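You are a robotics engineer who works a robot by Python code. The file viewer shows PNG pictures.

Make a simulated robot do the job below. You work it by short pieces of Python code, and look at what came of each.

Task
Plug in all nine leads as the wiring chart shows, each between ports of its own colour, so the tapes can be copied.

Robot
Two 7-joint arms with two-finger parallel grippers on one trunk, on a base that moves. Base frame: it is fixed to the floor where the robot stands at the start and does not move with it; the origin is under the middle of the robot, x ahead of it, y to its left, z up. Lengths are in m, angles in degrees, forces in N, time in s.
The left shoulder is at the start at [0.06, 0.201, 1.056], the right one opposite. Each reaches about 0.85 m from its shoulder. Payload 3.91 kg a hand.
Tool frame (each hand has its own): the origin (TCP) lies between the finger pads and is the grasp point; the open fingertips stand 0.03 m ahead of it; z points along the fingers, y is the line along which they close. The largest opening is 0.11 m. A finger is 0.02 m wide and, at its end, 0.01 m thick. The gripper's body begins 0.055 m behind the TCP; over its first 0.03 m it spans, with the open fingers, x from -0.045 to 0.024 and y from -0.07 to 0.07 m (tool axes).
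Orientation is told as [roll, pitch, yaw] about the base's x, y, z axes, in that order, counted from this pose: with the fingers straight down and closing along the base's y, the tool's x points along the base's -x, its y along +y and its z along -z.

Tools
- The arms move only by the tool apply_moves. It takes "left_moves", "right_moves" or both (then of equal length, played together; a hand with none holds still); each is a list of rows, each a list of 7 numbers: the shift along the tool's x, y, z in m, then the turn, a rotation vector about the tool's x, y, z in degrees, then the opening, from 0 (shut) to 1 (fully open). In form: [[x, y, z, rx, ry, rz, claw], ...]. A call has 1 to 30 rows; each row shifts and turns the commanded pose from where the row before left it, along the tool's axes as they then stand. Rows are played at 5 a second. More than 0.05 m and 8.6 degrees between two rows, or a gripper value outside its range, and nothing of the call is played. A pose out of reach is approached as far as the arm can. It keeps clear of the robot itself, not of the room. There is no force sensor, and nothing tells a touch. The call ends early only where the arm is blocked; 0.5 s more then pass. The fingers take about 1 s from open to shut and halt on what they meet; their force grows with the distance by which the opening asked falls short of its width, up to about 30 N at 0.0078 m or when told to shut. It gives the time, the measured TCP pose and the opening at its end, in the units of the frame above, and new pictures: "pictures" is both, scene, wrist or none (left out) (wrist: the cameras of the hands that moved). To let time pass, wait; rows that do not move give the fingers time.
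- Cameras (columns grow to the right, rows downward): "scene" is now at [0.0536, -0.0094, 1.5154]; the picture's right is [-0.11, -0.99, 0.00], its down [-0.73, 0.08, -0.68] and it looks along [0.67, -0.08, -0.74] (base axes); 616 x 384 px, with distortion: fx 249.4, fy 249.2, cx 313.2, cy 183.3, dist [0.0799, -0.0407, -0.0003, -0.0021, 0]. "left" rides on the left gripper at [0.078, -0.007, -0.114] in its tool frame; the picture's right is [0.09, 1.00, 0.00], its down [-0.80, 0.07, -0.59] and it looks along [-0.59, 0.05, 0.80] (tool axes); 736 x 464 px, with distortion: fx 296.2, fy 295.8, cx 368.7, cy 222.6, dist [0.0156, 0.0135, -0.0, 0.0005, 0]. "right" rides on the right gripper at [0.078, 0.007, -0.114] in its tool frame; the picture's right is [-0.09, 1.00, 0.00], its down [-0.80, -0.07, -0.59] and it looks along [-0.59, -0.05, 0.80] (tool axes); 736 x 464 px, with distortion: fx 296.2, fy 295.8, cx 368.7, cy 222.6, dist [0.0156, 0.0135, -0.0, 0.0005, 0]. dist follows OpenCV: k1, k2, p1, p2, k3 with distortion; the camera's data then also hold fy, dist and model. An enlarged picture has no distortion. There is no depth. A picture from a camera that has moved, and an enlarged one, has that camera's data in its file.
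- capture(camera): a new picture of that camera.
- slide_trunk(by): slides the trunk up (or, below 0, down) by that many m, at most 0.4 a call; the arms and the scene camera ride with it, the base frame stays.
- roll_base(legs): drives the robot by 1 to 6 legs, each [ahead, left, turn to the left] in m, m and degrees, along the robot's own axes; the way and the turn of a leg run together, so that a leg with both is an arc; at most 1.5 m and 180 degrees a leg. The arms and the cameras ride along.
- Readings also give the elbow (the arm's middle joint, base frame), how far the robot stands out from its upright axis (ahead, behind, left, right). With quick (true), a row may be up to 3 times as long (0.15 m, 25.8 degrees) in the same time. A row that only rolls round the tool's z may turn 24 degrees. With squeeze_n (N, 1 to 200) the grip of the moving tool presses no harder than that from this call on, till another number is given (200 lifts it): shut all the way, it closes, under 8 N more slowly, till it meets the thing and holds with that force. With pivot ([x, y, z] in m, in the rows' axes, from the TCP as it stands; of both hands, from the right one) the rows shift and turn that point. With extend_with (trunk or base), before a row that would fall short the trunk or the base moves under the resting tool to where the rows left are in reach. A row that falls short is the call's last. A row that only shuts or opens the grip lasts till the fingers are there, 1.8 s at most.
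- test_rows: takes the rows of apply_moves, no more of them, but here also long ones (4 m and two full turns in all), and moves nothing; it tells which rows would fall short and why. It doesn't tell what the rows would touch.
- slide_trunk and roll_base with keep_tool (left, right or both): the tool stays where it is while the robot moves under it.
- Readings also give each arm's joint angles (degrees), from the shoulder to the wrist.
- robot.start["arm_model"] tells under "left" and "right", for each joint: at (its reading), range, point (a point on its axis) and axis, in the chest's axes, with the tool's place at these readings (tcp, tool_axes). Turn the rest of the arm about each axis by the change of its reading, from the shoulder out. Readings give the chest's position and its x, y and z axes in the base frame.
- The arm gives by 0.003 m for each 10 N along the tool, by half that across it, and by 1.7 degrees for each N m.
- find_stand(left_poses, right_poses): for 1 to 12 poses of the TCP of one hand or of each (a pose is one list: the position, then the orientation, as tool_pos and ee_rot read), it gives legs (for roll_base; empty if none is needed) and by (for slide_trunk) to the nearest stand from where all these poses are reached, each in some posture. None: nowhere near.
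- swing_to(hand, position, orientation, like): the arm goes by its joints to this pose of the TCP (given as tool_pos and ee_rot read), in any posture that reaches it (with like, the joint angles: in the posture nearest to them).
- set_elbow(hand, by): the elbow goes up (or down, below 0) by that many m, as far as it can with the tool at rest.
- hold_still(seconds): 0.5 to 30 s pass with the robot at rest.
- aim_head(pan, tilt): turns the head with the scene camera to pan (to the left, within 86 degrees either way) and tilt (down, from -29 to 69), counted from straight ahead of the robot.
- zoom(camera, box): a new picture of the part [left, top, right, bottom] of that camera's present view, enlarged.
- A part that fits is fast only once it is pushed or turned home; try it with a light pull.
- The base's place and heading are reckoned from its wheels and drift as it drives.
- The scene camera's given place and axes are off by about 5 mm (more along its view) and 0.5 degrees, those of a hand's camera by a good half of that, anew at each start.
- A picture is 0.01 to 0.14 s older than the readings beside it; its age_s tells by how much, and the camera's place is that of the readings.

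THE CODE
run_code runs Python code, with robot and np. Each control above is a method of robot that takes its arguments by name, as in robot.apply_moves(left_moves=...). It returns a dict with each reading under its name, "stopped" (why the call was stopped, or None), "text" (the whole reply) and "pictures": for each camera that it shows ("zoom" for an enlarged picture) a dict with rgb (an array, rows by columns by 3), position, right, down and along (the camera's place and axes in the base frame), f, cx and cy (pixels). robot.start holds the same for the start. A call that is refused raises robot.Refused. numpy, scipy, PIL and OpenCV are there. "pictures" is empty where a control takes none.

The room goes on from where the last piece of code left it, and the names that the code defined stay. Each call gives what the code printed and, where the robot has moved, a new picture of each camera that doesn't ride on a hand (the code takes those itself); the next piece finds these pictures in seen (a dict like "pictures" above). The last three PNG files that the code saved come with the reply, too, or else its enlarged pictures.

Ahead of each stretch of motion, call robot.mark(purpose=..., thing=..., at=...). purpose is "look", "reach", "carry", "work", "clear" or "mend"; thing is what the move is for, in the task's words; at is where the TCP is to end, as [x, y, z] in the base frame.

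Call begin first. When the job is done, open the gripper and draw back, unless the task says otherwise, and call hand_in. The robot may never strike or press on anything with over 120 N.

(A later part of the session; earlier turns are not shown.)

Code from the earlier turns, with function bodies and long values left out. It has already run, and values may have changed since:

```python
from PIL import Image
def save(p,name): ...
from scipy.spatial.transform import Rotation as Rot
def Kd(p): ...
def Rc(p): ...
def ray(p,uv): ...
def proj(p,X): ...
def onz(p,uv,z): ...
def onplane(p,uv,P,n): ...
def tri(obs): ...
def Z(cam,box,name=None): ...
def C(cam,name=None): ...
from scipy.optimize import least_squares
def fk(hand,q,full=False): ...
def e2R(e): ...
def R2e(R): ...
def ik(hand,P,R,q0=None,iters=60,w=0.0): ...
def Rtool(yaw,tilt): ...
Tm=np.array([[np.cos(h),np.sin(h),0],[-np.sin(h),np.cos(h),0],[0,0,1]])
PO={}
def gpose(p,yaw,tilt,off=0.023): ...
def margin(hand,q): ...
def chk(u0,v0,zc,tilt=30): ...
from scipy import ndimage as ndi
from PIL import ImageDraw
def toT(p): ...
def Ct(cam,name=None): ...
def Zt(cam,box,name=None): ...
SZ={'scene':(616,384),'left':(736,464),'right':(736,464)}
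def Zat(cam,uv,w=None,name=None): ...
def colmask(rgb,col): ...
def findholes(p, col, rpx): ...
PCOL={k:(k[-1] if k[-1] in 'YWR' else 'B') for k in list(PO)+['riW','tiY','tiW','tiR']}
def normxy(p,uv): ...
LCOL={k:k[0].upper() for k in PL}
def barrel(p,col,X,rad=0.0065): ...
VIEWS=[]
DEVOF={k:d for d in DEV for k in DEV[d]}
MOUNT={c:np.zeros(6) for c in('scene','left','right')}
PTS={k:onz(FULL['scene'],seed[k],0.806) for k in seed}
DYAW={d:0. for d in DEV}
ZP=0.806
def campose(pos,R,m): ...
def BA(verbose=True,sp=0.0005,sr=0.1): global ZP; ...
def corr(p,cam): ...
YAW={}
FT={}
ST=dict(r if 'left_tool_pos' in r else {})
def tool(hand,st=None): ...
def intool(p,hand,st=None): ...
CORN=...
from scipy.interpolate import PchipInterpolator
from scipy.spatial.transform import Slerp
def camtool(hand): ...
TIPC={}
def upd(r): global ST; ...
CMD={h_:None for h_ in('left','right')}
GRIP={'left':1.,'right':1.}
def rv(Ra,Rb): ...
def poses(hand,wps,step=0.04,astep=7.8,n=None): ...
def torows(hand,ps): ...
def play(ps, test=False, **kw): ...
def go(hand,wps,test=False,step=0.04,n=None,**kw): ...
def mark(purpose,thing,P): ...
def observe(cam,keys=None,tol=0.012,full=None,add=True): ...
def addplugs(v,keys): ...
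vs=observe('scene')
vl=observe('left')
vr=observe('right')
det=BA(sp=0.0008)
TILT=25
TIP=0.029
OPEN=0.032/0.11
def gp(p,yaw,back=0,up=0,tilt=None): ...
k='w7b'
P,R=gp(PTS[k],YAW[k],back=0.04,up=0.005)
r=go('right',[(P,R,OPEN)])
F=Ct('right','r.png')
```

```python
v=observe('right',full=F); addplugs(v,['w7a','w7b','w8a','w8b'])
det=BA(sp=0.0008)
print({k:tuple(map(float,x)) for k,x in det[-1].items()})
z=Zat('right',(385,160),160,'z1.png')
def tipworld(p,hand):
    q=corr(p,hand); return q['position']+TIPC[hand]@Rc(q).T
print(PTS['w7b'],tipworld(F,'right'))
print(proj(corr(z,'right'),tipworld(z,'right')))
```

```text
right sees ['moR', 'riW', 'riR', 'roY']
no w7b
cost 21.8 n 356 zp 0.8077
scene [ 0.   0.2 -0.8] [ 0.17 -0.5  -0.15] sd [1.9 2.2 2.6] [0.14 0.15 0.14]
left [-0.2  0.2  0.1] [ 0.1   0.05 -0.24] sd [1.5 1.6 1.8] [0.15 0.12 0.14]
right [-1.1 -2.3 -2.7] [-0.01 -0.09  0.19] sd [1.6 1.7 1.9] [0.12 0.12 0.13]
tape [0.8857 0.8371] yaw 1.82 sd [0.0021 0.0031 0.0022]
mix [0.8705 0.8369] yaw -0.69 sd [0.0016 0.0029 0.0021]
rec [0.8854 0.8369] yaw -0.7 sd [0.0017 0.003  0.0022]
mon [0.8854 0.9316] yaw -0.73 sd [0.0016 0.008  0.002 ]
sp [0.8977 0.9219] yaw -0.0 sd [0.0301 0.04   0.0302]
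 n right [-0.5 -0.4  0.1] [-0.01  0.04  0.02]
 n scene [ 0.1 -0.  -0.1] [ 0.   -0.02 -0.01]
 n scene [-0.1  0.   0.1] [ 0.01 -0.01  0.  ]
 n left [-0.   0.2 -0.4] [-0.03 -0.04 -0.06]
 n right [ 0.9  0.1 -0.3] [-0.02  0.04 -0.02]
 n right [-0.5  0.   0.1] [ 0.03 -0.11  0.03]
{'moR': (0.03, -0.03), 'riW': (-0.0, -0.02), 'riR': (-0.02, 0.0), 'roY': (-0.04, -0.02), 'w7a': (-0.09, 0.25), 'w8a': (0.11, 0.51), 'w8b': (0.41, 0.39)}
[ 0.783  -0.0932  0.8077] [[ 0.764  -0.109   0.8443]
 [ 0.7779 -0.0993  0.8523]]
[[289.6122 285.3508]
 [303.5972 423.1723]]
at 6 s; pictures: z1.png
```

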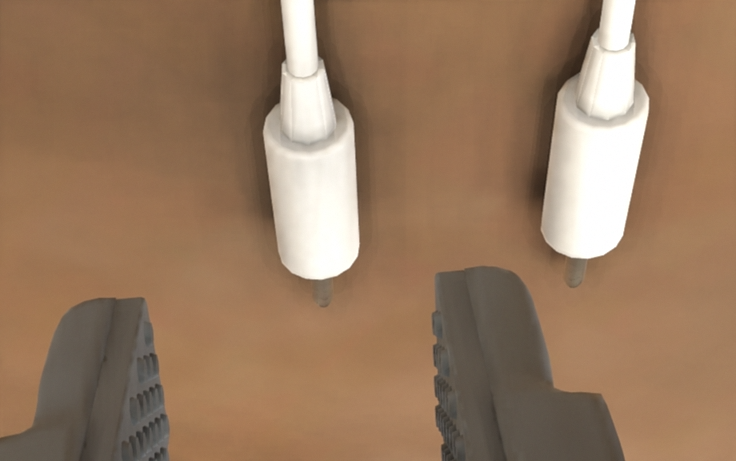

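```python
DIM=dict(r=0.0065,L=0.026,pin=0.012,pr=0.0017)
def dvec(yaw,pitch=0):
    y,p=np.radians([yaw,pitch]); return np.array([np.cos(y)*np.cos(p),np.sin(y)*np.cos(p),np.sin(p)])
def frame(d):
    a=np.cross([0,0,1.],d); a/=np.linalg.norm(a); return a,np.cross(d,a)
def cylpts(c,d,s,phi,r):
    a,b=frame(d); s=np.asarray(s)[...,None];phi=np.asarray(phi)[...,None]; r=np.asarray(r)[...,None]
    return c+s*d+r*(np.cos(phi)*a+np.sin(phi)*b)
def outline(p,c,d,r,L,n=14):
    a,b=frame(d); o=p['position']-c; oa,ob=o@a,o@b; ph0=np.arctan2(ob,oa); dp=np.arccos(r/np.hypot(oa,ob)); behind=(o@d)<0
    S=[];PH=[];T=[]
    for sg in(1,-1):
        for s in np.linspace(-0.42,0.42,n): S.append(s);PH.append(ph0+sg*dp);T.append(0)
    far=0.5 if behind else -0.5
    for t in np.linspace(-0.85,0.85,n):
        if behind or abs(t)>0.5: S.append(far);PH.append(ph0+t*dp);T.append(1)
    for t in np.linspace(-0.9,0.9,n):
        if (abs(t)>0.55) or (not behind and abs(t)>0.25): S.append(-far);PH.append(ph0+np.pi+t*(np.pi-dp));T.append(2)
    return np.array(S),np.array(PH),np.array(T)
def score(rgb,col):
    f=rgb.astype(float); r,g,b=f[...,0],f[...,1],f[...,2]
    if col=='W': return b
    if col=='Y': return np.minimum(r,g)-b
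    if col=='R': return r-g*1.3
    if col=='B': return b-r
def edges(p,sc,c,d,r,L,rng,use=(0,1,2)):
    S,PH,T=outline(p,c,d,r,L); m=np.isin(T,use); S,PH,T=S[m],PH[m],T[m]
    X=cylpts(c,d,S*L,PH,r); U=proj(p,X)
    X2=np.where((T==0)[:,None],cylpts(c,d,S*L+1e-4,PH,r),cylpts(c,d,S*L,PH+0.01,r)); tg=proj(p,X2)-U; tg/=np.linalg.norm(tg,axis=1)[:,None]
    N=np.c_[tg[:,1],-tg[:,0]]; N*=np.sign(((U-proj(p,c))*N).sum(1))[:,None]
    ts=np.arange(-rng,rng+0.01,0.25); Q=U[:,None]+ts[None,:,None]*N[:,None]
    pf=ndi.map_coordinates(sc,[Q[...,1],Q[...,0]],order=1,mode='nearest'); g=-np.gradient(pf,axis=1)*4
    i=g.argmax(1); E=U+ts[i][:,None]*N; st=g.max(1); ok=(st>3)&(i>0)&(i<len(ts)-1)
    return S[ok],PH[ok],N[ok],E[ok],T[ok]
def fitplug(p,col,make,x0,prior=None,rngs=(0.003,0.002,0.001,0.0006),use=(0,1,2)):
    sc=ndi.gaussian_filter(score(p['rgb'],col),1.2); x=np.array(x0,float)
    for rg in rngs:
        c,d,r,L=make(x); px=p['f']/((c-p['position'])@p['along'])
        S,PH,N,E,T=edges(p,sc,c,d,r,L,max(2.5,rg*px),use)
        def res(x):
            c,d,r,L=make(x); e=((proj(p,cylpts(c,d,S*L,PH,r))-E)*N).sum(1)/px/0.0001
            return e if prior is None else np.r_[e,prior(x)]
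        s=least_squares(res,x,loss='soft_l1' if rg>0.0015 else 'cauchy',f_scale=1.5,x_scale='jac'); x=s.x
    return x,np.median(np.abs(s.fun))*0.1,E
def drawplug(p,c,d,E=None,im=None,colr=(0,255,0),pts=()):
    im=im or Image.fromarray(p['rgb']); D=ImageDraw.Draw(im); ph=np.linspace(0,2*np.pi,40)
    for s,r in((-DIM['L']/2,DIM['r']),(DIM['L']/2,DIM['r']),(DIM['L']/2+DIM['pin']-DIM['pr'],DIM['pr'])):
        D.line([tuple(u) for u in proj(p,cylpts(c,d,np.full(40,s),ph,r))],fill=colr)
    u=proj(p,c+d*(DIM['L']/2+DIM['pin'])); D.ellipse([u[0]-1.5,u[1]-1.5,u[0]+1.5,u[1]+1.5],fill=colr)
    if E is not None:
        for u in E: D.ellipse([u[0]-1,u[1]-1,u[0]+1,u[1]+1],fill=(255,0,255))
    for X in pts:
        u=proj(p,X); D.line([u[0]-6,u[1],u[0]+6,u[1]],fill=(0,255,255));D.line([u[0],u[1]-6,u[0],u[1]+6],fill=(0,255,255))
    return im
def corrv(p,v):
    q=dict(p); pos,R=campose(np.array(p['position']),Rc(p),MOUNT[v['cam']]+v.get('n',0))
    q['position']=pos; q['right'],q['down'],q['along']=R.T; return q
ims=[]
for vv,k,zz in [(v,'w7b',z),(v,'w7a',z),(v,'w8a',None),(vl,'w7b',None),(vl,'y5a',None),(vl,'y6b',None)]:
    if zz is None: 
        Fc=corr(vv['full'],vv['cam']); zz=Zat(vv['cam'],proj(Fc,PTS[k]),160 if vv is v else 100)
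    q=corrv(zz,vv)
    mk=lambda x:(np.array([x[0],x[1],ZP]),dvec(x[2]),x[3],x[4])
    x,e,E=fitplug(q,LCOL[k],mk,[*PTS[k][:2],YAW[k],0.0065,0.026]); print(k,x,e)
    ims.append(np.array(drawplug(q,*mk(x)[:2],E))[:455])
Image.fromarray(np.vstack([np.hstack(ims[:3]),np.hstack(ims[3:])])).save('t.png')
yc=(camtool('right')[1]@Rot.from_rotvec(MOUNT['right'][3:]).as_matrix()).T@np.array([0,1.,0])
a_=np.r_[normxy(z,(143.5,298)),1];b_=np.r_[normxy(z,(436,271)),1]
for off in(0,0.0008,0.0016,0.0024):
    s_=np.linalg.lstsq(np.c_[-a_,b_],yc*(0.0324+off),rcond=None)[0]; print(off,(a_*s_[0]+b_*s_[1])/2,TIPC['right'][0]*(0.1101+off)/0.11)
```

```text
w7b [ 0.7834 -0.0931 34.3502  0.0061  0.0249] 0.02467466933991988
w7a [ 0.761  -0.0604 34.3823  0.0061  0.0249] 0.023625038478162108
w8a [ 0.7659 -0.1791 30.4851  0.0061  0.0251] 0.0029454142496708013
w7b [ 0.7831 -0.0925 34.2035  0.0061  0.0255] 0.015504847263362022
y5a [  0.6007   0.1927 -95.3292   0.006    0.0256] 0.01967625869621589
y6b [   0.6236   -0.0257 -143.5445    0.006     0.0253] 0.01514762481338297
0 [-0.0005 -0.0258  0.1504] [-0.0004 -0.0268  0.1566]
0.0008 [-0.0005 -0.0264  0.1541] [-0.0004 -0.0269  0.1578]
0.0016 [-0.0005 -0.027   0.1578] [-0.0004 -0.0271  0.1589]
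0.0024 [-0.0005 -0.0277  0.1615] [-0.0004 -0.0273  0.1601]
at 6 s; pictures: none, as the robot has not moved
```

View /workdir/runs/start0/t.png

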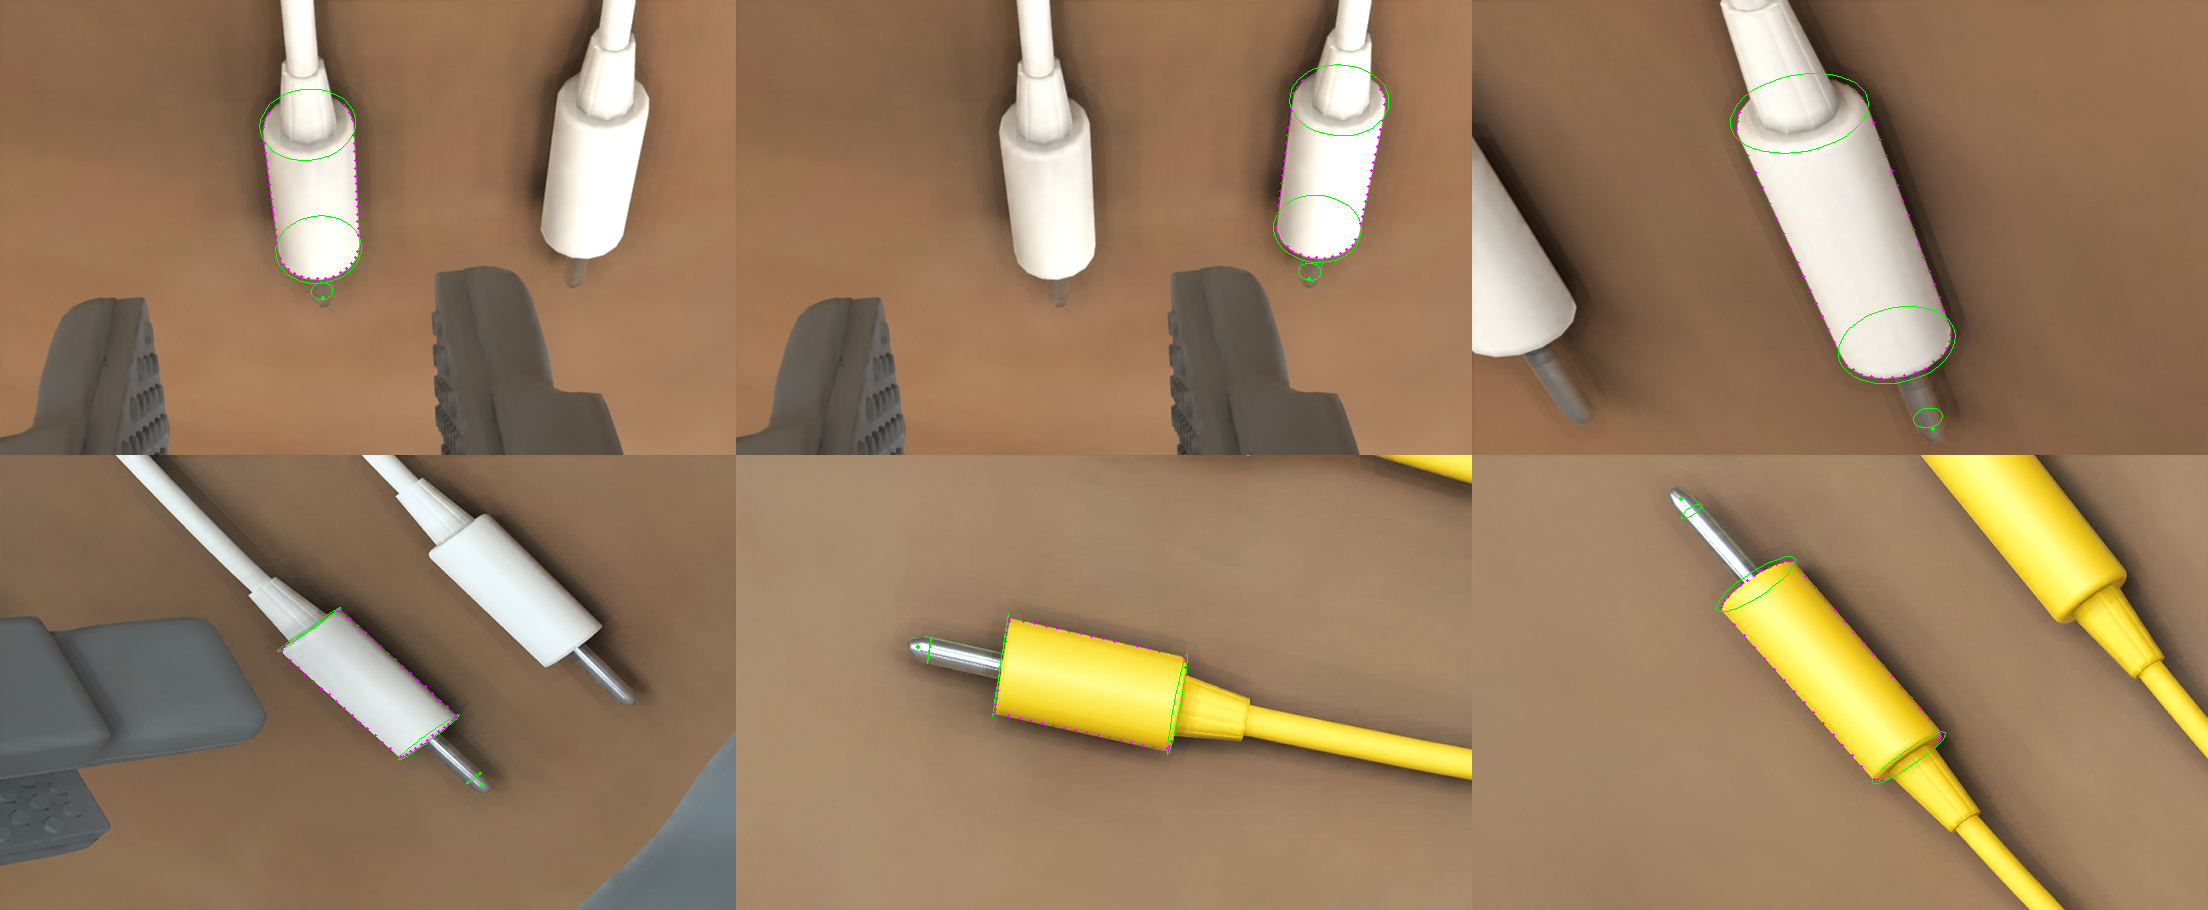

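```python
DIM.update(r=0.00605,L=0.0253,pin=0.0133,pr=0.0016)
for h_ in TIPC: TIPC[h_]=TIPC[h_]*1.0173
TIP=0.030
def tipnow(v):
    q=corrv(v['full'],v); return q['position']+TIPC[v['cam']].mean(0)@Rc(q).T
def rel(hand,Xn,Xg,Rn=None):
    P,R=CMD[hand]; Rn=R if Rn is None else Rn
    return np.array(Xg)+Rn@R.T@(P-Xn),Rn
def lying(v,k,c0=None,y0=None,name='z1.png'):
    c0=PTS[k] if c0 is None else c0; y0=YAW[k] if y0 is None else y0
    Fc=corrv(v['full'],v); d=(c0-Fc['position'])@Fc['along']
    q=corrv(Zat(v['cam'],proj(Fc,c0),max(SZ[v['cam']][0]/6,Fc['f']*0.1/d)),v)
    b_=barrel(q,LCOL[k],c0,0.006); c1=onz(q,b_[0],ZP)
    mk=lambda x:(np.array([x[0],x[1],ZP]),dvec(x[2]),DIM['r'],DIM['L'])
    x,e,E=fitplug(q,LCOL[k],mk,[*(c1+dvec(y0)*0.001)[:2],y0]); print(k,x,'fit mm',round(e,3),'n',len(E))
    if name: drawplug(q,*mk(x)[:2],E).save(name)
    return mk(x)[0],x[2]
c,y=lying(v,'w7b')
print('tip now',tipnow(v),'nominal',CMD['right'][0]+CMD['right'][1][:,2]*TIP)
P,R=rel('right',tipnow(v),c-[0,0,0.0008],Rtool(y,TILT))
mark('reach','white lead, first plug',P)
r=go('right',[(P,R,OPEN)],step=0.02)
vg=observe('right',keys=['moR','moW','riY','riW','riR','roY']); det=BA(False,sp=0.0008)
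print('tip',tipnow(vg),'n',vg['n'][:3]*1000,np.degrees(vg['n'][3:]),ZP)
c2,y2=lying(vg,'w7b',c,y)
zl=Zat('left',proj(corrv(vl['full'],vl),c),100,'z2.png')
```

```text
w7b [ 0.7834 -0.0931 34.4147] fit mm 0.081 n 48
tip now [ 0.7734 -0.1036  0.8465] nominal [ 0.7721 -0.1029  0.8467]
right t=7.7 rows=4 at [ 0.7709 -0.1004  0.8338] err mm [-0.8 -0.9 -0.5] deg [-0.15  0.1   0.1 ] w 0.0324 q [  8  36  13  97 -28  30 -14]
right sees ['riR']
tip [ 0.7814 -0.0937  0.808 ] n [-0.5271  0.1107 -0.3589] [-0.0089 -0.0387  0.0007] 0.8074818880945853
w7b [ 0.7823 -0.0929 34.4528] fit mm 0.082 n 48
at 8 s; pictures: scene, z1.png, z2.png
```

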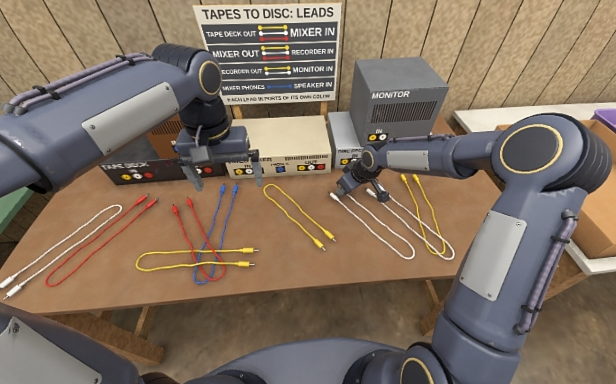

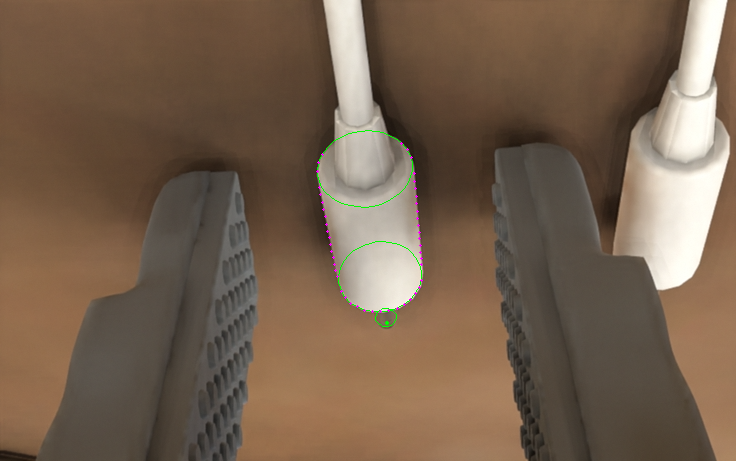

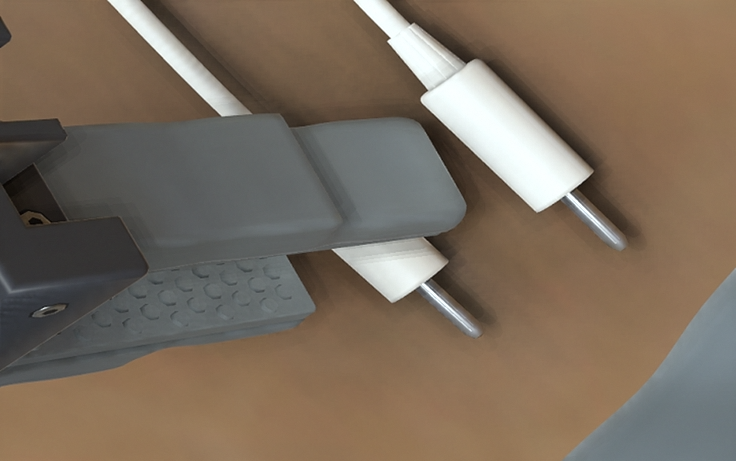

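```python
q=corrv(vg['full'],vg); cs=q['position']+TIPC['right']@Rc(q).T; ya=CMD['right'][1][:,1]
pts=[cc+s*ya*0.01715 for cc in cs for s in(1,-1)]
ql=corrv(zl,vl); print(pts, proj(ql,pts))
drawplug(ql,c,dvec(y),pts=pts).save('z2.png')
```

```text
[array([ 0.7645, -0.0844,  0.804 ]), array([ 0.7839, -0.1127,  0.804 ]), array([ 0.7789, -0.0746,  0.812 ]), array([ 0.7982, -0.1029,  0.812 ])] [[385.5206 135.8803]
 [263.4452 215.447 ]
 [440.0716 230.194 ]
 [317.4488 307.0314]]
at 8 s; pictures: z2.png
```

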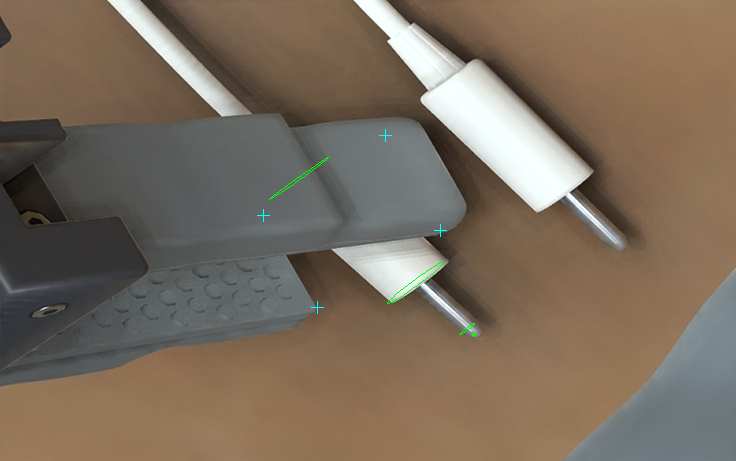

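```python
P,R=CMD['right']; P=P+np.array([0.001,0.0005,-0.0013])
r=play({'right':[(P,R,0.2),(P,R,0.0)]})
vg=observe('right',keys=['moR','moW','riY','riW','riR','roY']); det=BA(False,sp=0.0008)
print('tip',tipnow(vg),'n',vg['n'][:3]*1000,np.degrees(vg['n'][3:]),ZP)
c2,y2=lying(vg,'w7b',c,y)
zl=Zat('left',proj(corrv(vl['full'],vl),c),100); drawplug(corrv(zl,vl),c,dvec(y)).save('z2.png')
```

```text
right t=8.4 rows=2 at [ 0.7733 -0.099   0.8342] err mm [0.6 0.  1.2] deg [-0.15  0.1   0.1 ] w 0.0109 q [  8  36  13  96 -28  30 -14]
right sees ['riR']
tip [ 0.7829 -0.0933  0.8071] n [0.5757 0.5354 0.2765] [-0.0238  0.0379 -0.0223] 0.8070860816819638
w7b [ 0.7988 -0.0838 33.0529] fit mm 0.098 n 28
at 8 s; pictures: scene, z1.png, z2.png
```

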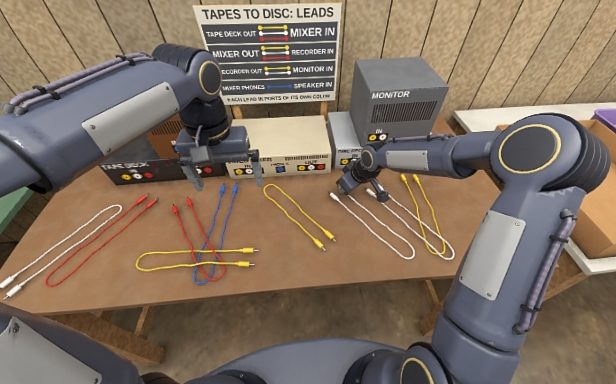

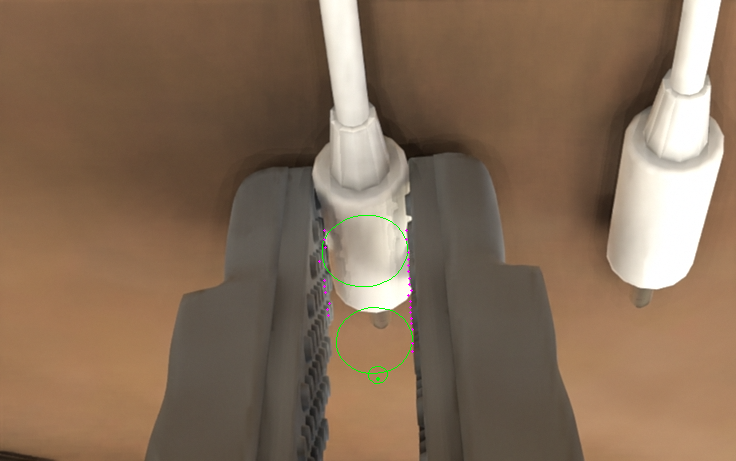

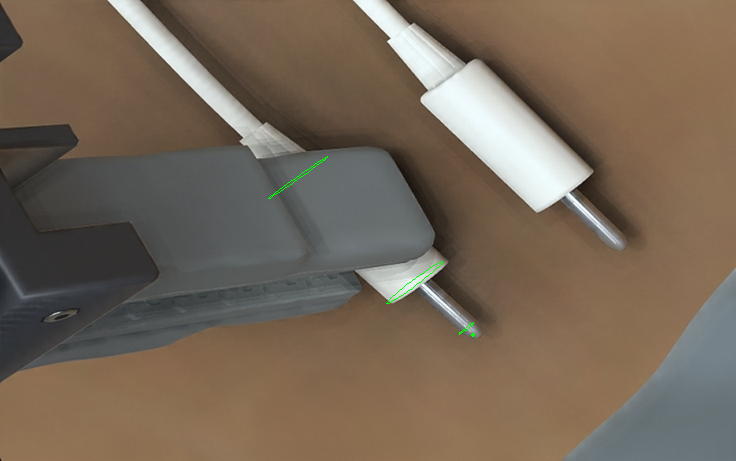

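```python
HELD={}
def handyaw(hand): 
    ya=CMD[hand][1][:,1]; return np.degrees(np.arctan2(-ya[0],ya[1]))
def tocam(v,c,d):
    q=corrv(v['full'],v); R=Rc(q); return R.T@(c-q['position']),R.T@d
def fromcam(v,cc,dc):
    q=corrv(v['full'],v); R=Rc(q); return q['position']+R@cc,R@dc
def gripped(v,k,c0,name='z1.png'):
    hand=v['cam']; y=handyaw(hand); Fc=corrv(v['full'],v)
    q=corrv(Zat(hand,proj(Fc,c0),130),v)
    mk=lambda x:(np.array([x[0],x[1],ZP]),dvec(y),DIM['r'],DIM['L'])
    x,e,E=fitplug(q,LCOL[k],mk,c0[:2],rngs=(0.002,0.001,0.0005),use=(1,2)); c=mk(x)[0]
    t=tipnow(v); print('held',k,c,'fit',round(e,3),len(E),'rel tip (along,left,up)',np.round(np.array([dvec(y),dvec(y+90),[0,0,1]])@(c-t)*1000,1))
    HELD[hand]=dict(k=k,cd=tocam(v,c,dvec(y)))
    if name: drawplug(q,c,dvec(y),E).save(name)
    return c,dvec(y)
def pintip(c,d): return c+d*(DIM['L']/2+DIM['pin'])
def pyaw(port): return np.degrees(DYAW[DEVOF[port]])
c,d=gripped(vg,'w7b',c)
port='riW'; n=dvec(pyaw(port))
P,R=rel('right',pintip(c,d),PO[port]-n*0.010,Rtool(pyaw(port),TILT))
P0,R0_=CMD['right']
Rm=Slerp([0,1],Rot.from_matrix([R0_,R]))
mark('carry','white lead to recorder IN',P+n*0.023)
r=go('right',[(P0+[0,0,0.022]+(P-P0)*[0.1,0.1,0],Rm(0.1).as_matrix(),0),(P-n*0.015+[0,0,0.002],R,0),(P,R,0,0.015)],step=0.025)
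vp=observe('right'); det=BA(sp=0.0008)
c,d=fromcam(vp,*HELD['right']['cd']); print('pin-port',(pintip(c,d)-PO[port])*1000,d)
z=corrv(Zat('right',proj(corrv(vp['full'],vp),pintip(c,d)),130),vp); drawplug(z,c,d,pts=[PO[port]]).save('z1.png')
zl=Zat('left',proj(corrv(vl['full'],vl),pintip(c,d)),100); drawplug(corrv(zl,vl),c,d,pts=[PO[port]]).save('z2.png')
save(vp['full'],'r.png')
```

```text
held w7b [ 0.783  -0.0932  0.8071] fit 0.038 19 rel tip (along,left,up) [ 0.1 -0.  -0. ]
right t=10.3 rows=8 at [ 0.8373 -0.1492  0.8624] err mm [-1.4 -2.   0.2] deg [0.03 0.1  0.28] w 0.0109 q [ -6  40  -6  83 -29  36  20]
right sees ['moY', 'moW', 'moR', 'riY', 'roY', 'roW', 'roR']
cost 24.5 n 392 zp 0.807
scene [ 0.1  0.4 -1.1] [ 0.16 -0.53 -0.17] sd [1.8 2.1 2. ] [0.13 0.13 0.12]
left [ 0.1 -0.1  0.1] [ 0.11  0.07 -0.26] sd [1.4 1.6 1.5] [0.14 0.11 0.13]
right [-1.1 -2.4 -2.6] [-0.01 -0.06  0.14] sd [1.2 1.7 1.4] [0.11 0.11 0.11]
tape [0.8857 0.8364] yaw 1.85 sd [0.0018 0.0027 0.0019]
mix [0.8706 0.8362] yaw -0.65 sd [0.0012 0.0025 0.0019]
rec [0.8857 0.8362] yaw -0.67 sd [0.0012 0.0026 0.0019]
mon [0.8857 0.931 ] yaw -0.7 sd [0.0012 0.0079 0.0018]
sp [0.8977 0.9214] yaw -0.0 sd [0.0301 0.04   0.0302]
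 n left [-0.   0.2 -0.3] [-0.03 -0.04 -0.06]
 n right [ 0.9  0.  -0.2] [-0.01  0.04 -0.  ]
 n right [-0.4 -0.3  0.2] [ 0.05 -0.1   0.07]
 n right [-0.8 -0.2 -0.5] [ 0.01 -0.06  0.01]
 n right [0.6 0.5 0.3] [-0.02  0.04 -0.02]
 n right [0.1 0.2 0. ] [-0.02  0.02 -0.09]
pin-port [-9.2035 -1.0603 -0.849 ] [ 0.9999 -0.0167  0.0021]
at 10 s; pictures: scene, z1.png, z2.png, r.png
```

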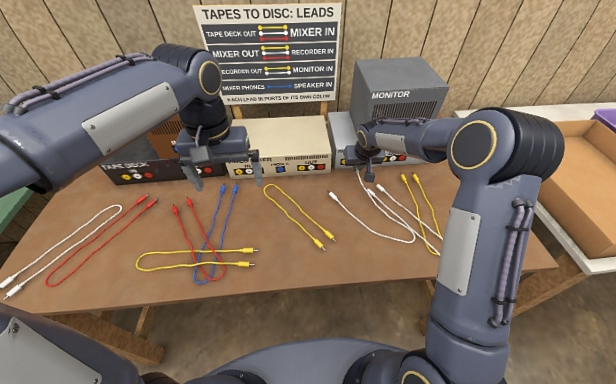

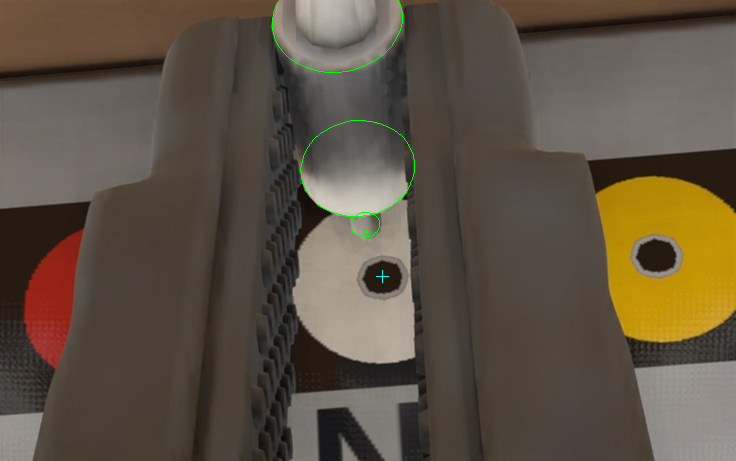

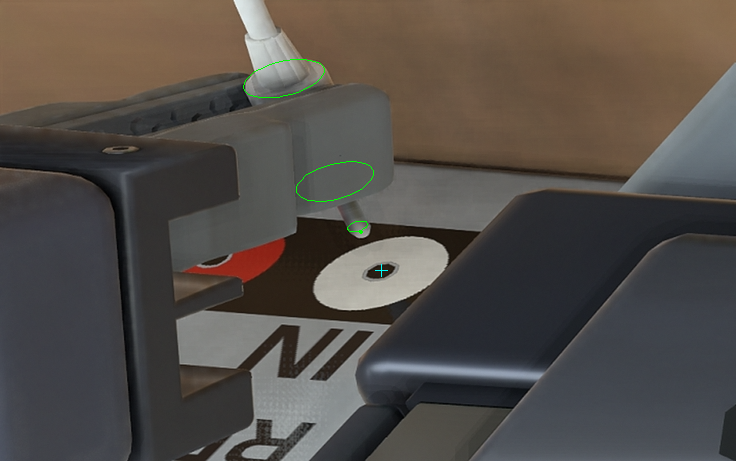

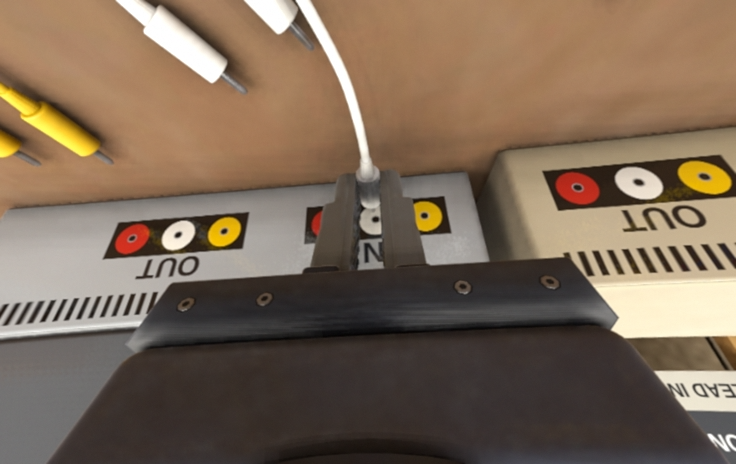

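```python
def locate(hand,keys=None,tol=0.008,quiet=False):
    # pose of the hand camera against the fitted ports (one view only)
    v=observe(hand,keys=keys,tol=tol); ks=list(v['obs'])
    def res(n):
        pos,R=campose(v['pos'],v['R'],MOUNT[hand]+n); r=list(n[:3]/0.0008)+list(n[3:]/np.radians(0.1))
        for k in ks:
            Y=(PO[k]-pos)@R; r+=list((Y[:2]/Y[2]-v['obs'][k][0])*v['obs'][k][1]/0.7)
        return np.array(r)
    s=least_squares(res,np.zeros(6),loss='soft_l1',f_scale=2,x_scale=0.001); v['n']=s.x
    print('  n',np.round(s.x[:3]*1000,1),np.round(np.degrees(s.x[3:]),2),'cost',round(s.cost,1)); return v
def look(hand,port,side=None,v=None):
    v=v or locate(hand); c,d=fromcam(v,*HELD[hand]['cd']); y=pyaw(port)
    e=np.array([dvec(y),dvec(y+90),[0,0,1]])@(pintip(c,d)-PO[port])
    print('pin-port (in,left,up) mm',np.round(e*1000,2),'dir',np.round([np.degrees(np.arctan2(d[1],d[0]))-y,np.degrees(np.arcsin(d[2]))],2))
    z=corrv(Zat(hand,proj(corrv(v['full'],v),c+d*0.012),130),v); im=drawplug(z,c,d,pts=[PO[port]])
    if side is not None:
        zl=corrv(Zat(side['cam'],proj(corrv(side['full'],side),pintip(c,d)),100),side); i2=drawplug(zl,c,d,pts=[PO[port]])
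        W=Image.new('RGB',(im.width+i2.width,im.height)); W.paste(im,(0,0)); W.paste(i2,(im.width,0)); im=W
    im.save('z1.png'); return v,c,d
P,R=rel('right',pintip(c,d),PO[port]-n*0.0015)
r=go('right',[(P,R,0)],n=2)
vp,c,d=look('right',port,vl)
```

```text
right t=11.2 rows=2 at [ 0.845  -0.1466  0.8637] err mm [-1.4 -0.5  0.7] deg [-0.01  0.1   0.19] w 0.0109 q [ -6  41  -5  81 -29  36  20]
right sees ['moY', 'moW', 'moR', 'riY', 'roY', 'roW', 'roR']
  n [-0.6 -0.3  1.3] [ 0.02 -0.01  0.02] cost 1.9
pin-port (in,left,up) mm [-1.61  0.21 -0.36] dir [-0.22 -0.  ]
at 11 s; pictures: scene, z1.png
```

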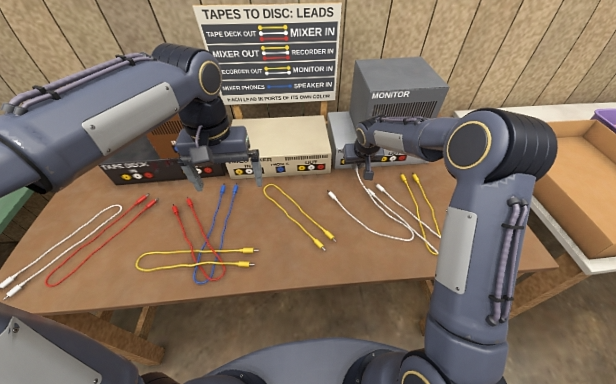

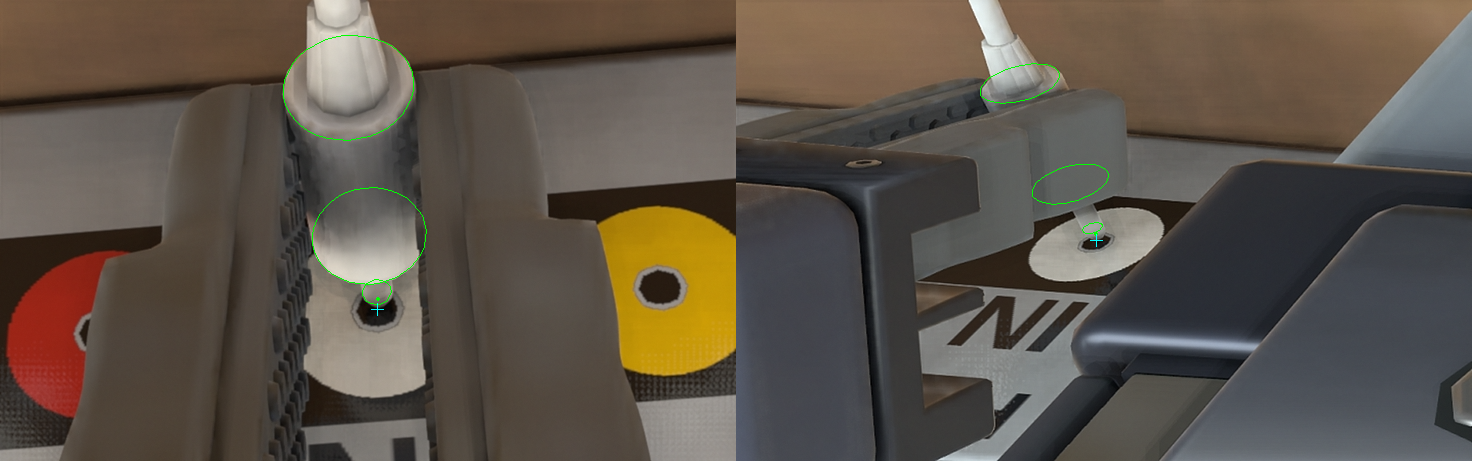

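```python
mark('work','white lead into recorder IN',CMD['right'][0]+n*0.015)
P,R=rel('right',pintip(c,d),PO[port]); 
r=play({'right':[(P+n*s,R,0) for s in(0.001,0.005,0.009,0.0122,0.0138)]})
vp,c,d=look('right',port,vl)
```

```text
right t=12.4 rows=5 at [ 0.8557 -0.1474  0.8622] err mm [-6.1 -0.9 -1.2] deg [0.07 0.8  0.38] w 0.0109 q [ -6  43  -4  77 -28  39  18]
right sees ['moW', 'moR', 'riY', 'roY', 'roW', 'roR']
  n [-1.4  0.6 -1.1] [-0.02 -0.14  0.07] cost 3.8
pin-port (in,left,up) mm [ 9.19 -0.04 -0.09] dir [-0.37 -0.58]
at 12 s; pictures: scene, z1.png
```

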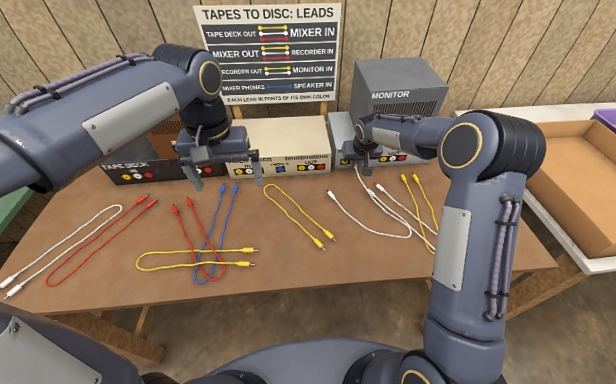

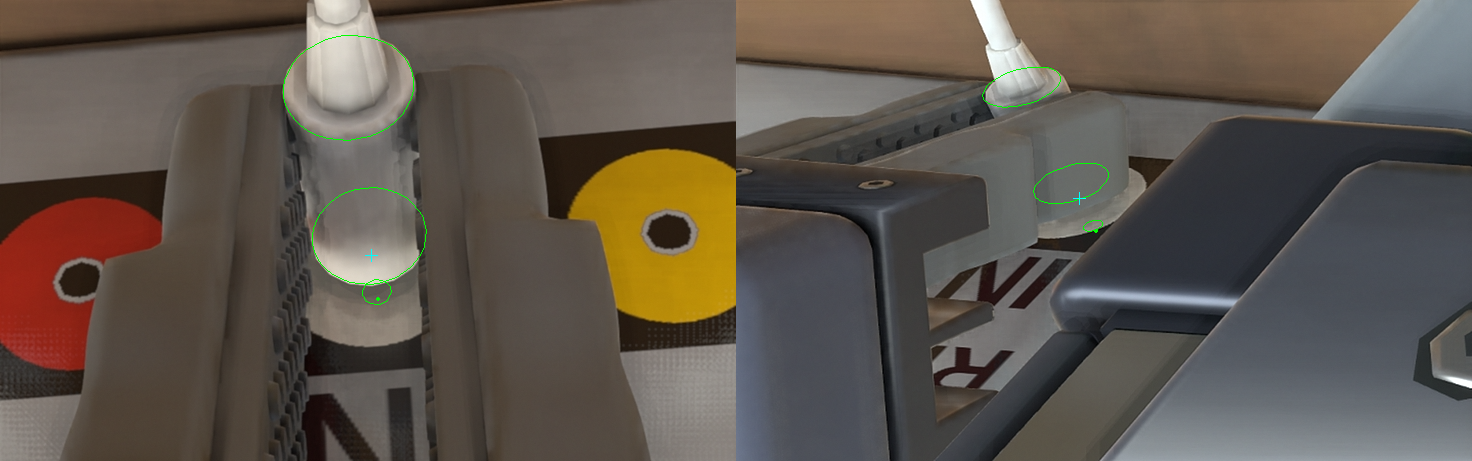

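```python
P,R=CMD['right']
r=play({'right':[(P+n*s,R,0) for s in(0.0015,0.003)]})
vp,c,d=look('right',port,vl)
```

```text
right t=13.1 rows=2 at [ 0.8594 -0.1471  0.8637] err mm [-5.4 -0.5  0.3] deg [0.07 0.6  0.38] w 0.0109 q [ -5  44  -4  76 -28  39  18]
right sees ['moW', 'moR', 'riY', 'roY', 'roW', 'roR']
  n [-0.2  0.3 -0.3] [-0.02 -0.04 -0.03] cost 0.5
pin-port (in,left,up) mm [13.32 -0.06 -0.18] dir [-0.36 -0.55]
at 13 s; pictures: scene, z1.png
```

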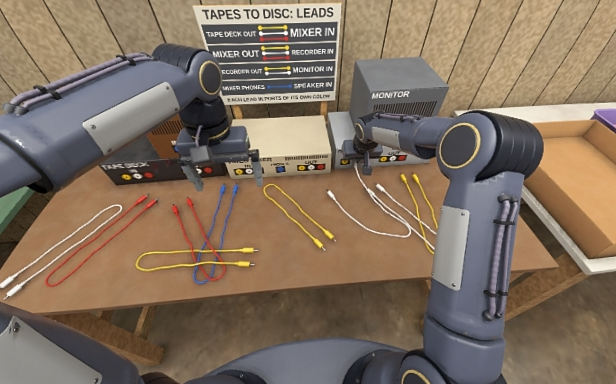

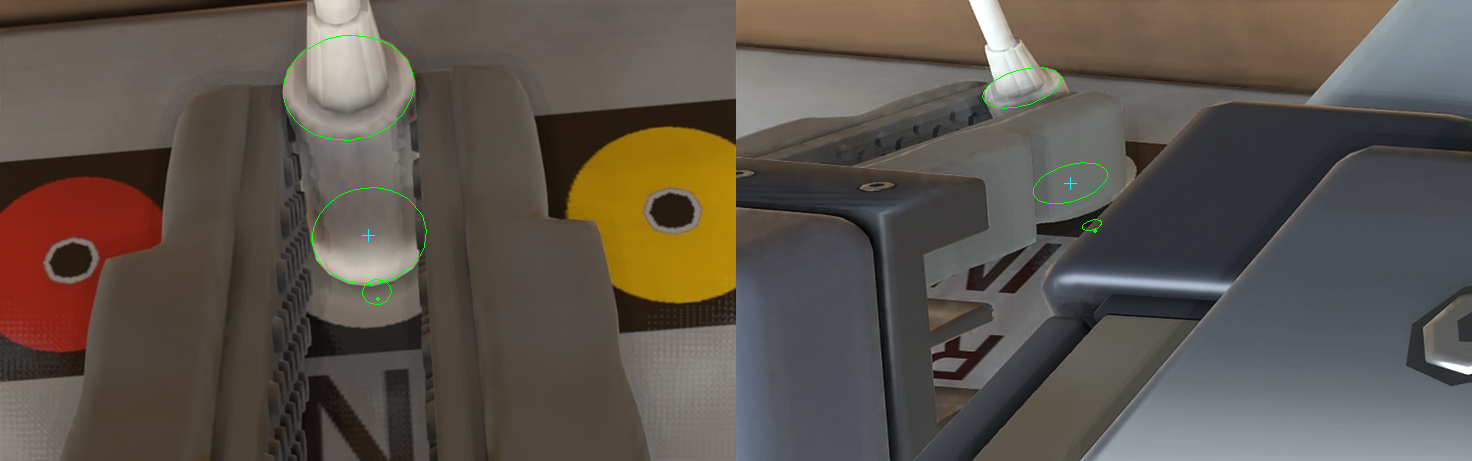

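```python
P,R=CMD['right']
r=play({'right':[(P+n*0.0015,R,0)]})
vp,c,d=look('right',port,vl)
P,R=CMD['right']
r=play({'right':[(P-n*s,R,0) for s in(0.004,0.007)]})
vp,c,d=look('right',port,vl)
```

```text
right t=13.4 rows=1 at [ 0.8596 -0.1471  0.8639] err mm [-6.7 -0.5  0.5] deg [0.13 1.   0.29] w 0.0109 q [ -5  44  -4  75 -28  40  18]
right sees ['moW', 'moR', 'riY', 'roY', 'roW', 'roR']
  n [-0.   0.6  0.9] [-0.03 -0.03  0.05] cost 1.3
pin-port (in,left,up) mm [13.37 -0.06 -0.29] dir [-0.34 -0.97]
right t=14.1 rows=2 at [ 0.8591 -0.1472  0.8637] err mm [-0.1 -0.7  0.3] deg [ 0.03 -0.1   0.28] w 0.0109 q [ -6  43  -4  77 -28  38  19]
right sees ['moW', 'moR', 'riY', 'roY', 'roW', 'roR']
  n [ 0.3  0.2 -0.9] [-0.    0.01 -0.01] cost 0.9
pin-port (in,left,up) mm [13.4  -0.05  0.22] dir [-0.26  0.06]
at 14 s; pictures: scene, z1.png
```

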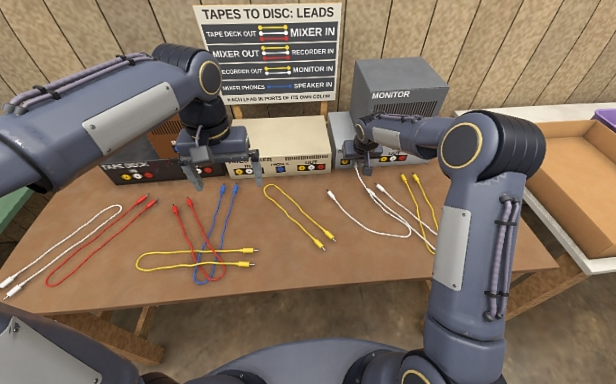

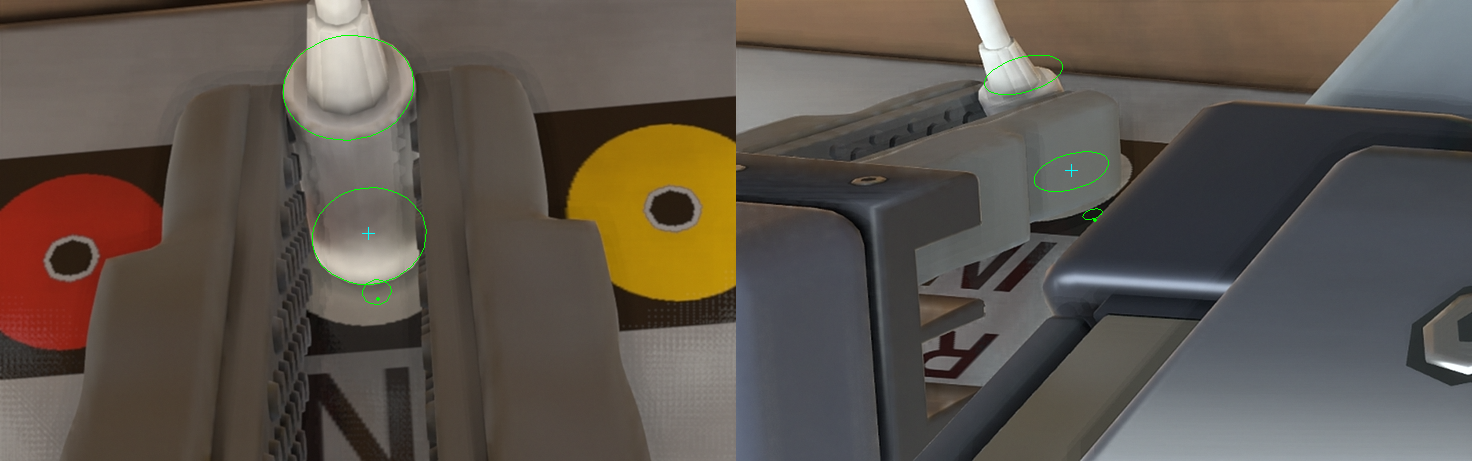

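```python
def corrv(p,v):
    q=dict(p); pos,R=campose(v['pos'],v['R'],MOUNT[v['cam']]+v.get('n',0))
    q['position']=pos; q['right'],q['down'],q['along']=R.T; return q
def still(cam):
    F=Ct(cam); return dict(cam=cam,pos=F['position'].copy(),R=Rc(F),obs={},full=F)
DONE={}
REL=0.022/0.11
def release_rows(hand):
    P,R=CMD[hand]; return [(P+R@np.array([-0.0009,0,0.0004]),R,REL)]*1+[(P+R@np.array([-0.0009,0,0.0004]),R,REL)]*2
def Rmix(Ra,Rb,s): return Slerp([0,1],Rot.from_matrix([Ra,Rb]))(s).as_matrix()
def letgo(hand,thing):
    P,R=CMD[hand]; mark('clear',thing,P-R[:,2]*0.03)
    return play({hand:[(P,R,REL)]})
def reach(hand,k,thing,via=(),frm=True,op=OPEN,test=False):
    P,R=gp(PTS[k],YAW[k],back=0.035,up=0.005); P0,R0_=CMD[hand]; w=[]
    if frm: w.append((P0-R0_[:,2]*0.03,R0_,REL,0.025))
    w+=list(via)+[(P,R,op)]
    if not test: mark('reach',thing,gp(PTS[k],YAW[k])[0])
    return go(hand,w,test=test)
c,y=lying(still('left'),'w7a'); PTS['w7a']=c; YAW['w7a']=y
DONE['w7b']='riW'
letgo('right','white lead at recorder IN')
r=reach('right','w7a','white lead, second plug')
v=locate('right'); c,y=lying(v,'w7a'); save(v['full'],'r.png')
```

```text
w7a [ 0.7699 -0.0526 24.329 ] fit mm 0.034 n 48
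right t=14.9 rows=1 at [ 0.8582 -0.148   0.8648] err mm [-1.1 -1.6  1.4] deg [-0.13 -0.    0.37] w 0.0215 q [ -6  43  -5  77 -28  38  19]
right t=17.2 rows=6 at [ 0.7433 -0.0642  0.8719] err mm [-1.5 -0.3  1. ] deg [ 0.03 -0.1  -0.15] w 0.0321 q [ -8  30   3 102 -30  30   6]
right sees ['moW', 'moR', 'riY', 'riR', 'roY']
  n [-0.1 -0.3  0.9] [ 0.01 -0.01  0.05] cost 1.1
w7a [ 0.7683 -0.0522 24.6634] fit mm 0.108 n 48
at 17 s; pictures: scene, z1.png, r.png
```

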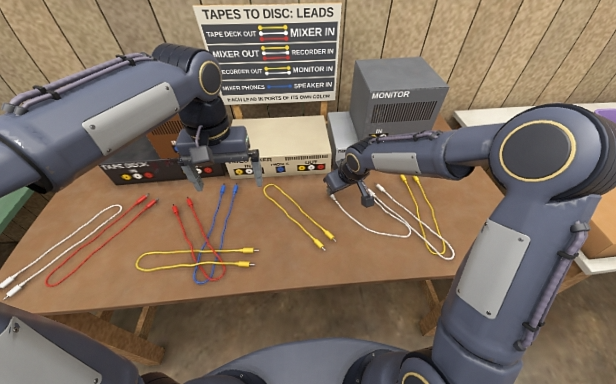

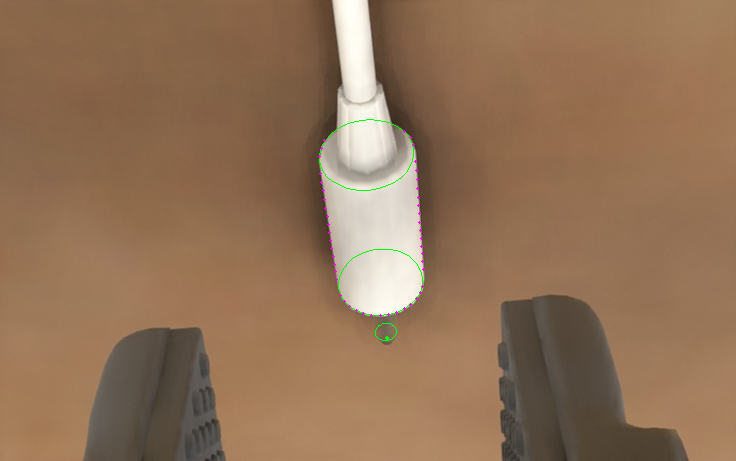

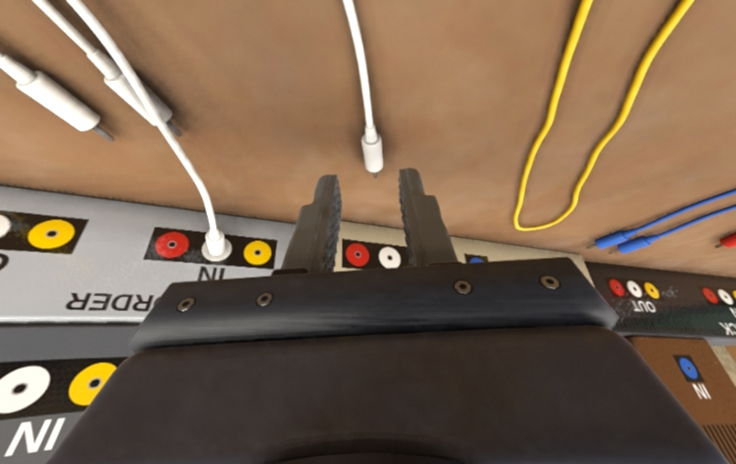

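```python
CUR={k:(PTS[k].copy(),YAW[k]) for k in PTS}
def lying(v,k,c0=None,y0=None,name='z1.png',blob=True):
    c0=CUR[k][0] if c0 is None else np.array(c0); y0=CUR[k][1] if y0 is None else y0
    Fc=corrv(v['full'],v); d=(c0-Fc['position'])@Fc['along']
    q=corrv(Zat(v['cam'],proj(Fc,c0),max(SZ[v['cam']][0]/6,Fc['f']*0.1/d)),v)
    if blob:
        b_=barrel(q,LCOL[k],c0,0.006); c1=onz(q,b_[0],ZP)+dvec(y0)*0.001
    else: c1=c0
    mk=lambda x:(np.array([x[0],x[1],ZP]),dvec(x[2]),DIM['r'],DIM['L'])
    x,e,E=fitplug(q,LCOL[k],mk,[*c1[:2],y0]); print(k,x,'fit mm',round(e,3),'n',len(E))
    if name: drawplug(q,*mk(x)[:2],E).save(name)
    CUR[k]=(mk(x)[0],x[2]); return CUR[k]
def reach(hand,k,thing,via=(),frm=True,op=OPEN,test=False):
    c,y=CUR[k]; P,R=gp(c,y,back=0.035,up=0.005); P0,R0_=CMD[hand]; w=[]
    if frm: w.append((P0-R0_[:,2]*0.03,R0_,REL,0.025))
    w+=list(via)+[(P,R,op)]
    if not test: mark('reach',thing,gp(c,y)[0])
    return go(hand,w,test=test)
def grasp(hand,k,v,along=0.0,lat=0.0,dz=-0.0006):
    c,y=CUR[k]; P,R=rel(hand,tipnow(v),c+[0,0,dz]+dvec(y)*along+dvec(y+90)*lat,Rtool(y,TILT))
    ps=poses(hand,[(P,R,GRIP[hand])],step=0.02)
    play({hand:ps+[(P,R,GRIP[hand]),(P,R,0.0)]})
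    vg=locate(hand); return gripped(vg,k,c+dvec(y+90)*lat,'z2.png')
def carry(hand,port,thing,c,d,via=None,gap=0.006,test=False,step=0.03):
    n=dvec(pyaw(port)); P,R=rel(hand,pintip(c,d),PO[port]-n*gap,Rtool(pyaw(port),TILT)); P0,R0_=CMD[hand]
    if via is None:
        w=[(P0+[0,0,0.022]+(P-P0)*[0.05,0.1,0.1],Rmix(R0_,R,0.1),0,0.02),(P-n*0.018+[0,0,0.002],R,0),(P,R,0,0.015)]
    else:
        w=via(P0,R0_,P,R)+[(P-n*0.018+[0,0,0.002],R,0),(P,R,0,0.015)]
    if not test: mark('carry',thing,P+n*(gap+0.0133))
    return go(hand,w,step=step,test=test)
CUR['w7a']=(c,y)
c,d=grasp('right','w7a',v)
port='moW'
carry('right',port,'white lead to mixer OUT',c,d)
vp,c,d=look('right',port)
```

```text
right t=19.4 rows=6 at [ 0.755  -0.0562  0.8334] err mm [-1.7 -0.3  0.6] deg [ 0.15 -0.    0.33] w 0.0106 q [ -7  36   2 101 -34  25  10]
right sees []
  n [0. 0. 0.] [0. 0. 0.] cost 0.0
held w7a [ 0.7673 -0.0511  0.807 ] fit 0.027 19 rel tip (along,left,up) [-0.3 -0.   1.1]
right t=21.3 rows=7 at [0.8244 0.0007 0.8619] err mm [-1.5 -1.2 -0.1] deg [ 0.18  0.1  -0.05] w 0.0106 q [-26  48 -10  80 -32  39  40]
right sees ['miW', 'miR', 'ph', 'moY', 'riY', 'riR', 'roY']
  n [-0.7  0.5 -0. ] [-0.04 -0.14 -0.02] cost 1.9
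pin-port (in,left,up) mm [-5.73 -1.26  0.03] dir [ 0.19 -0.24]
at 21 s; pictures: scene, z2.png, z1.png
```

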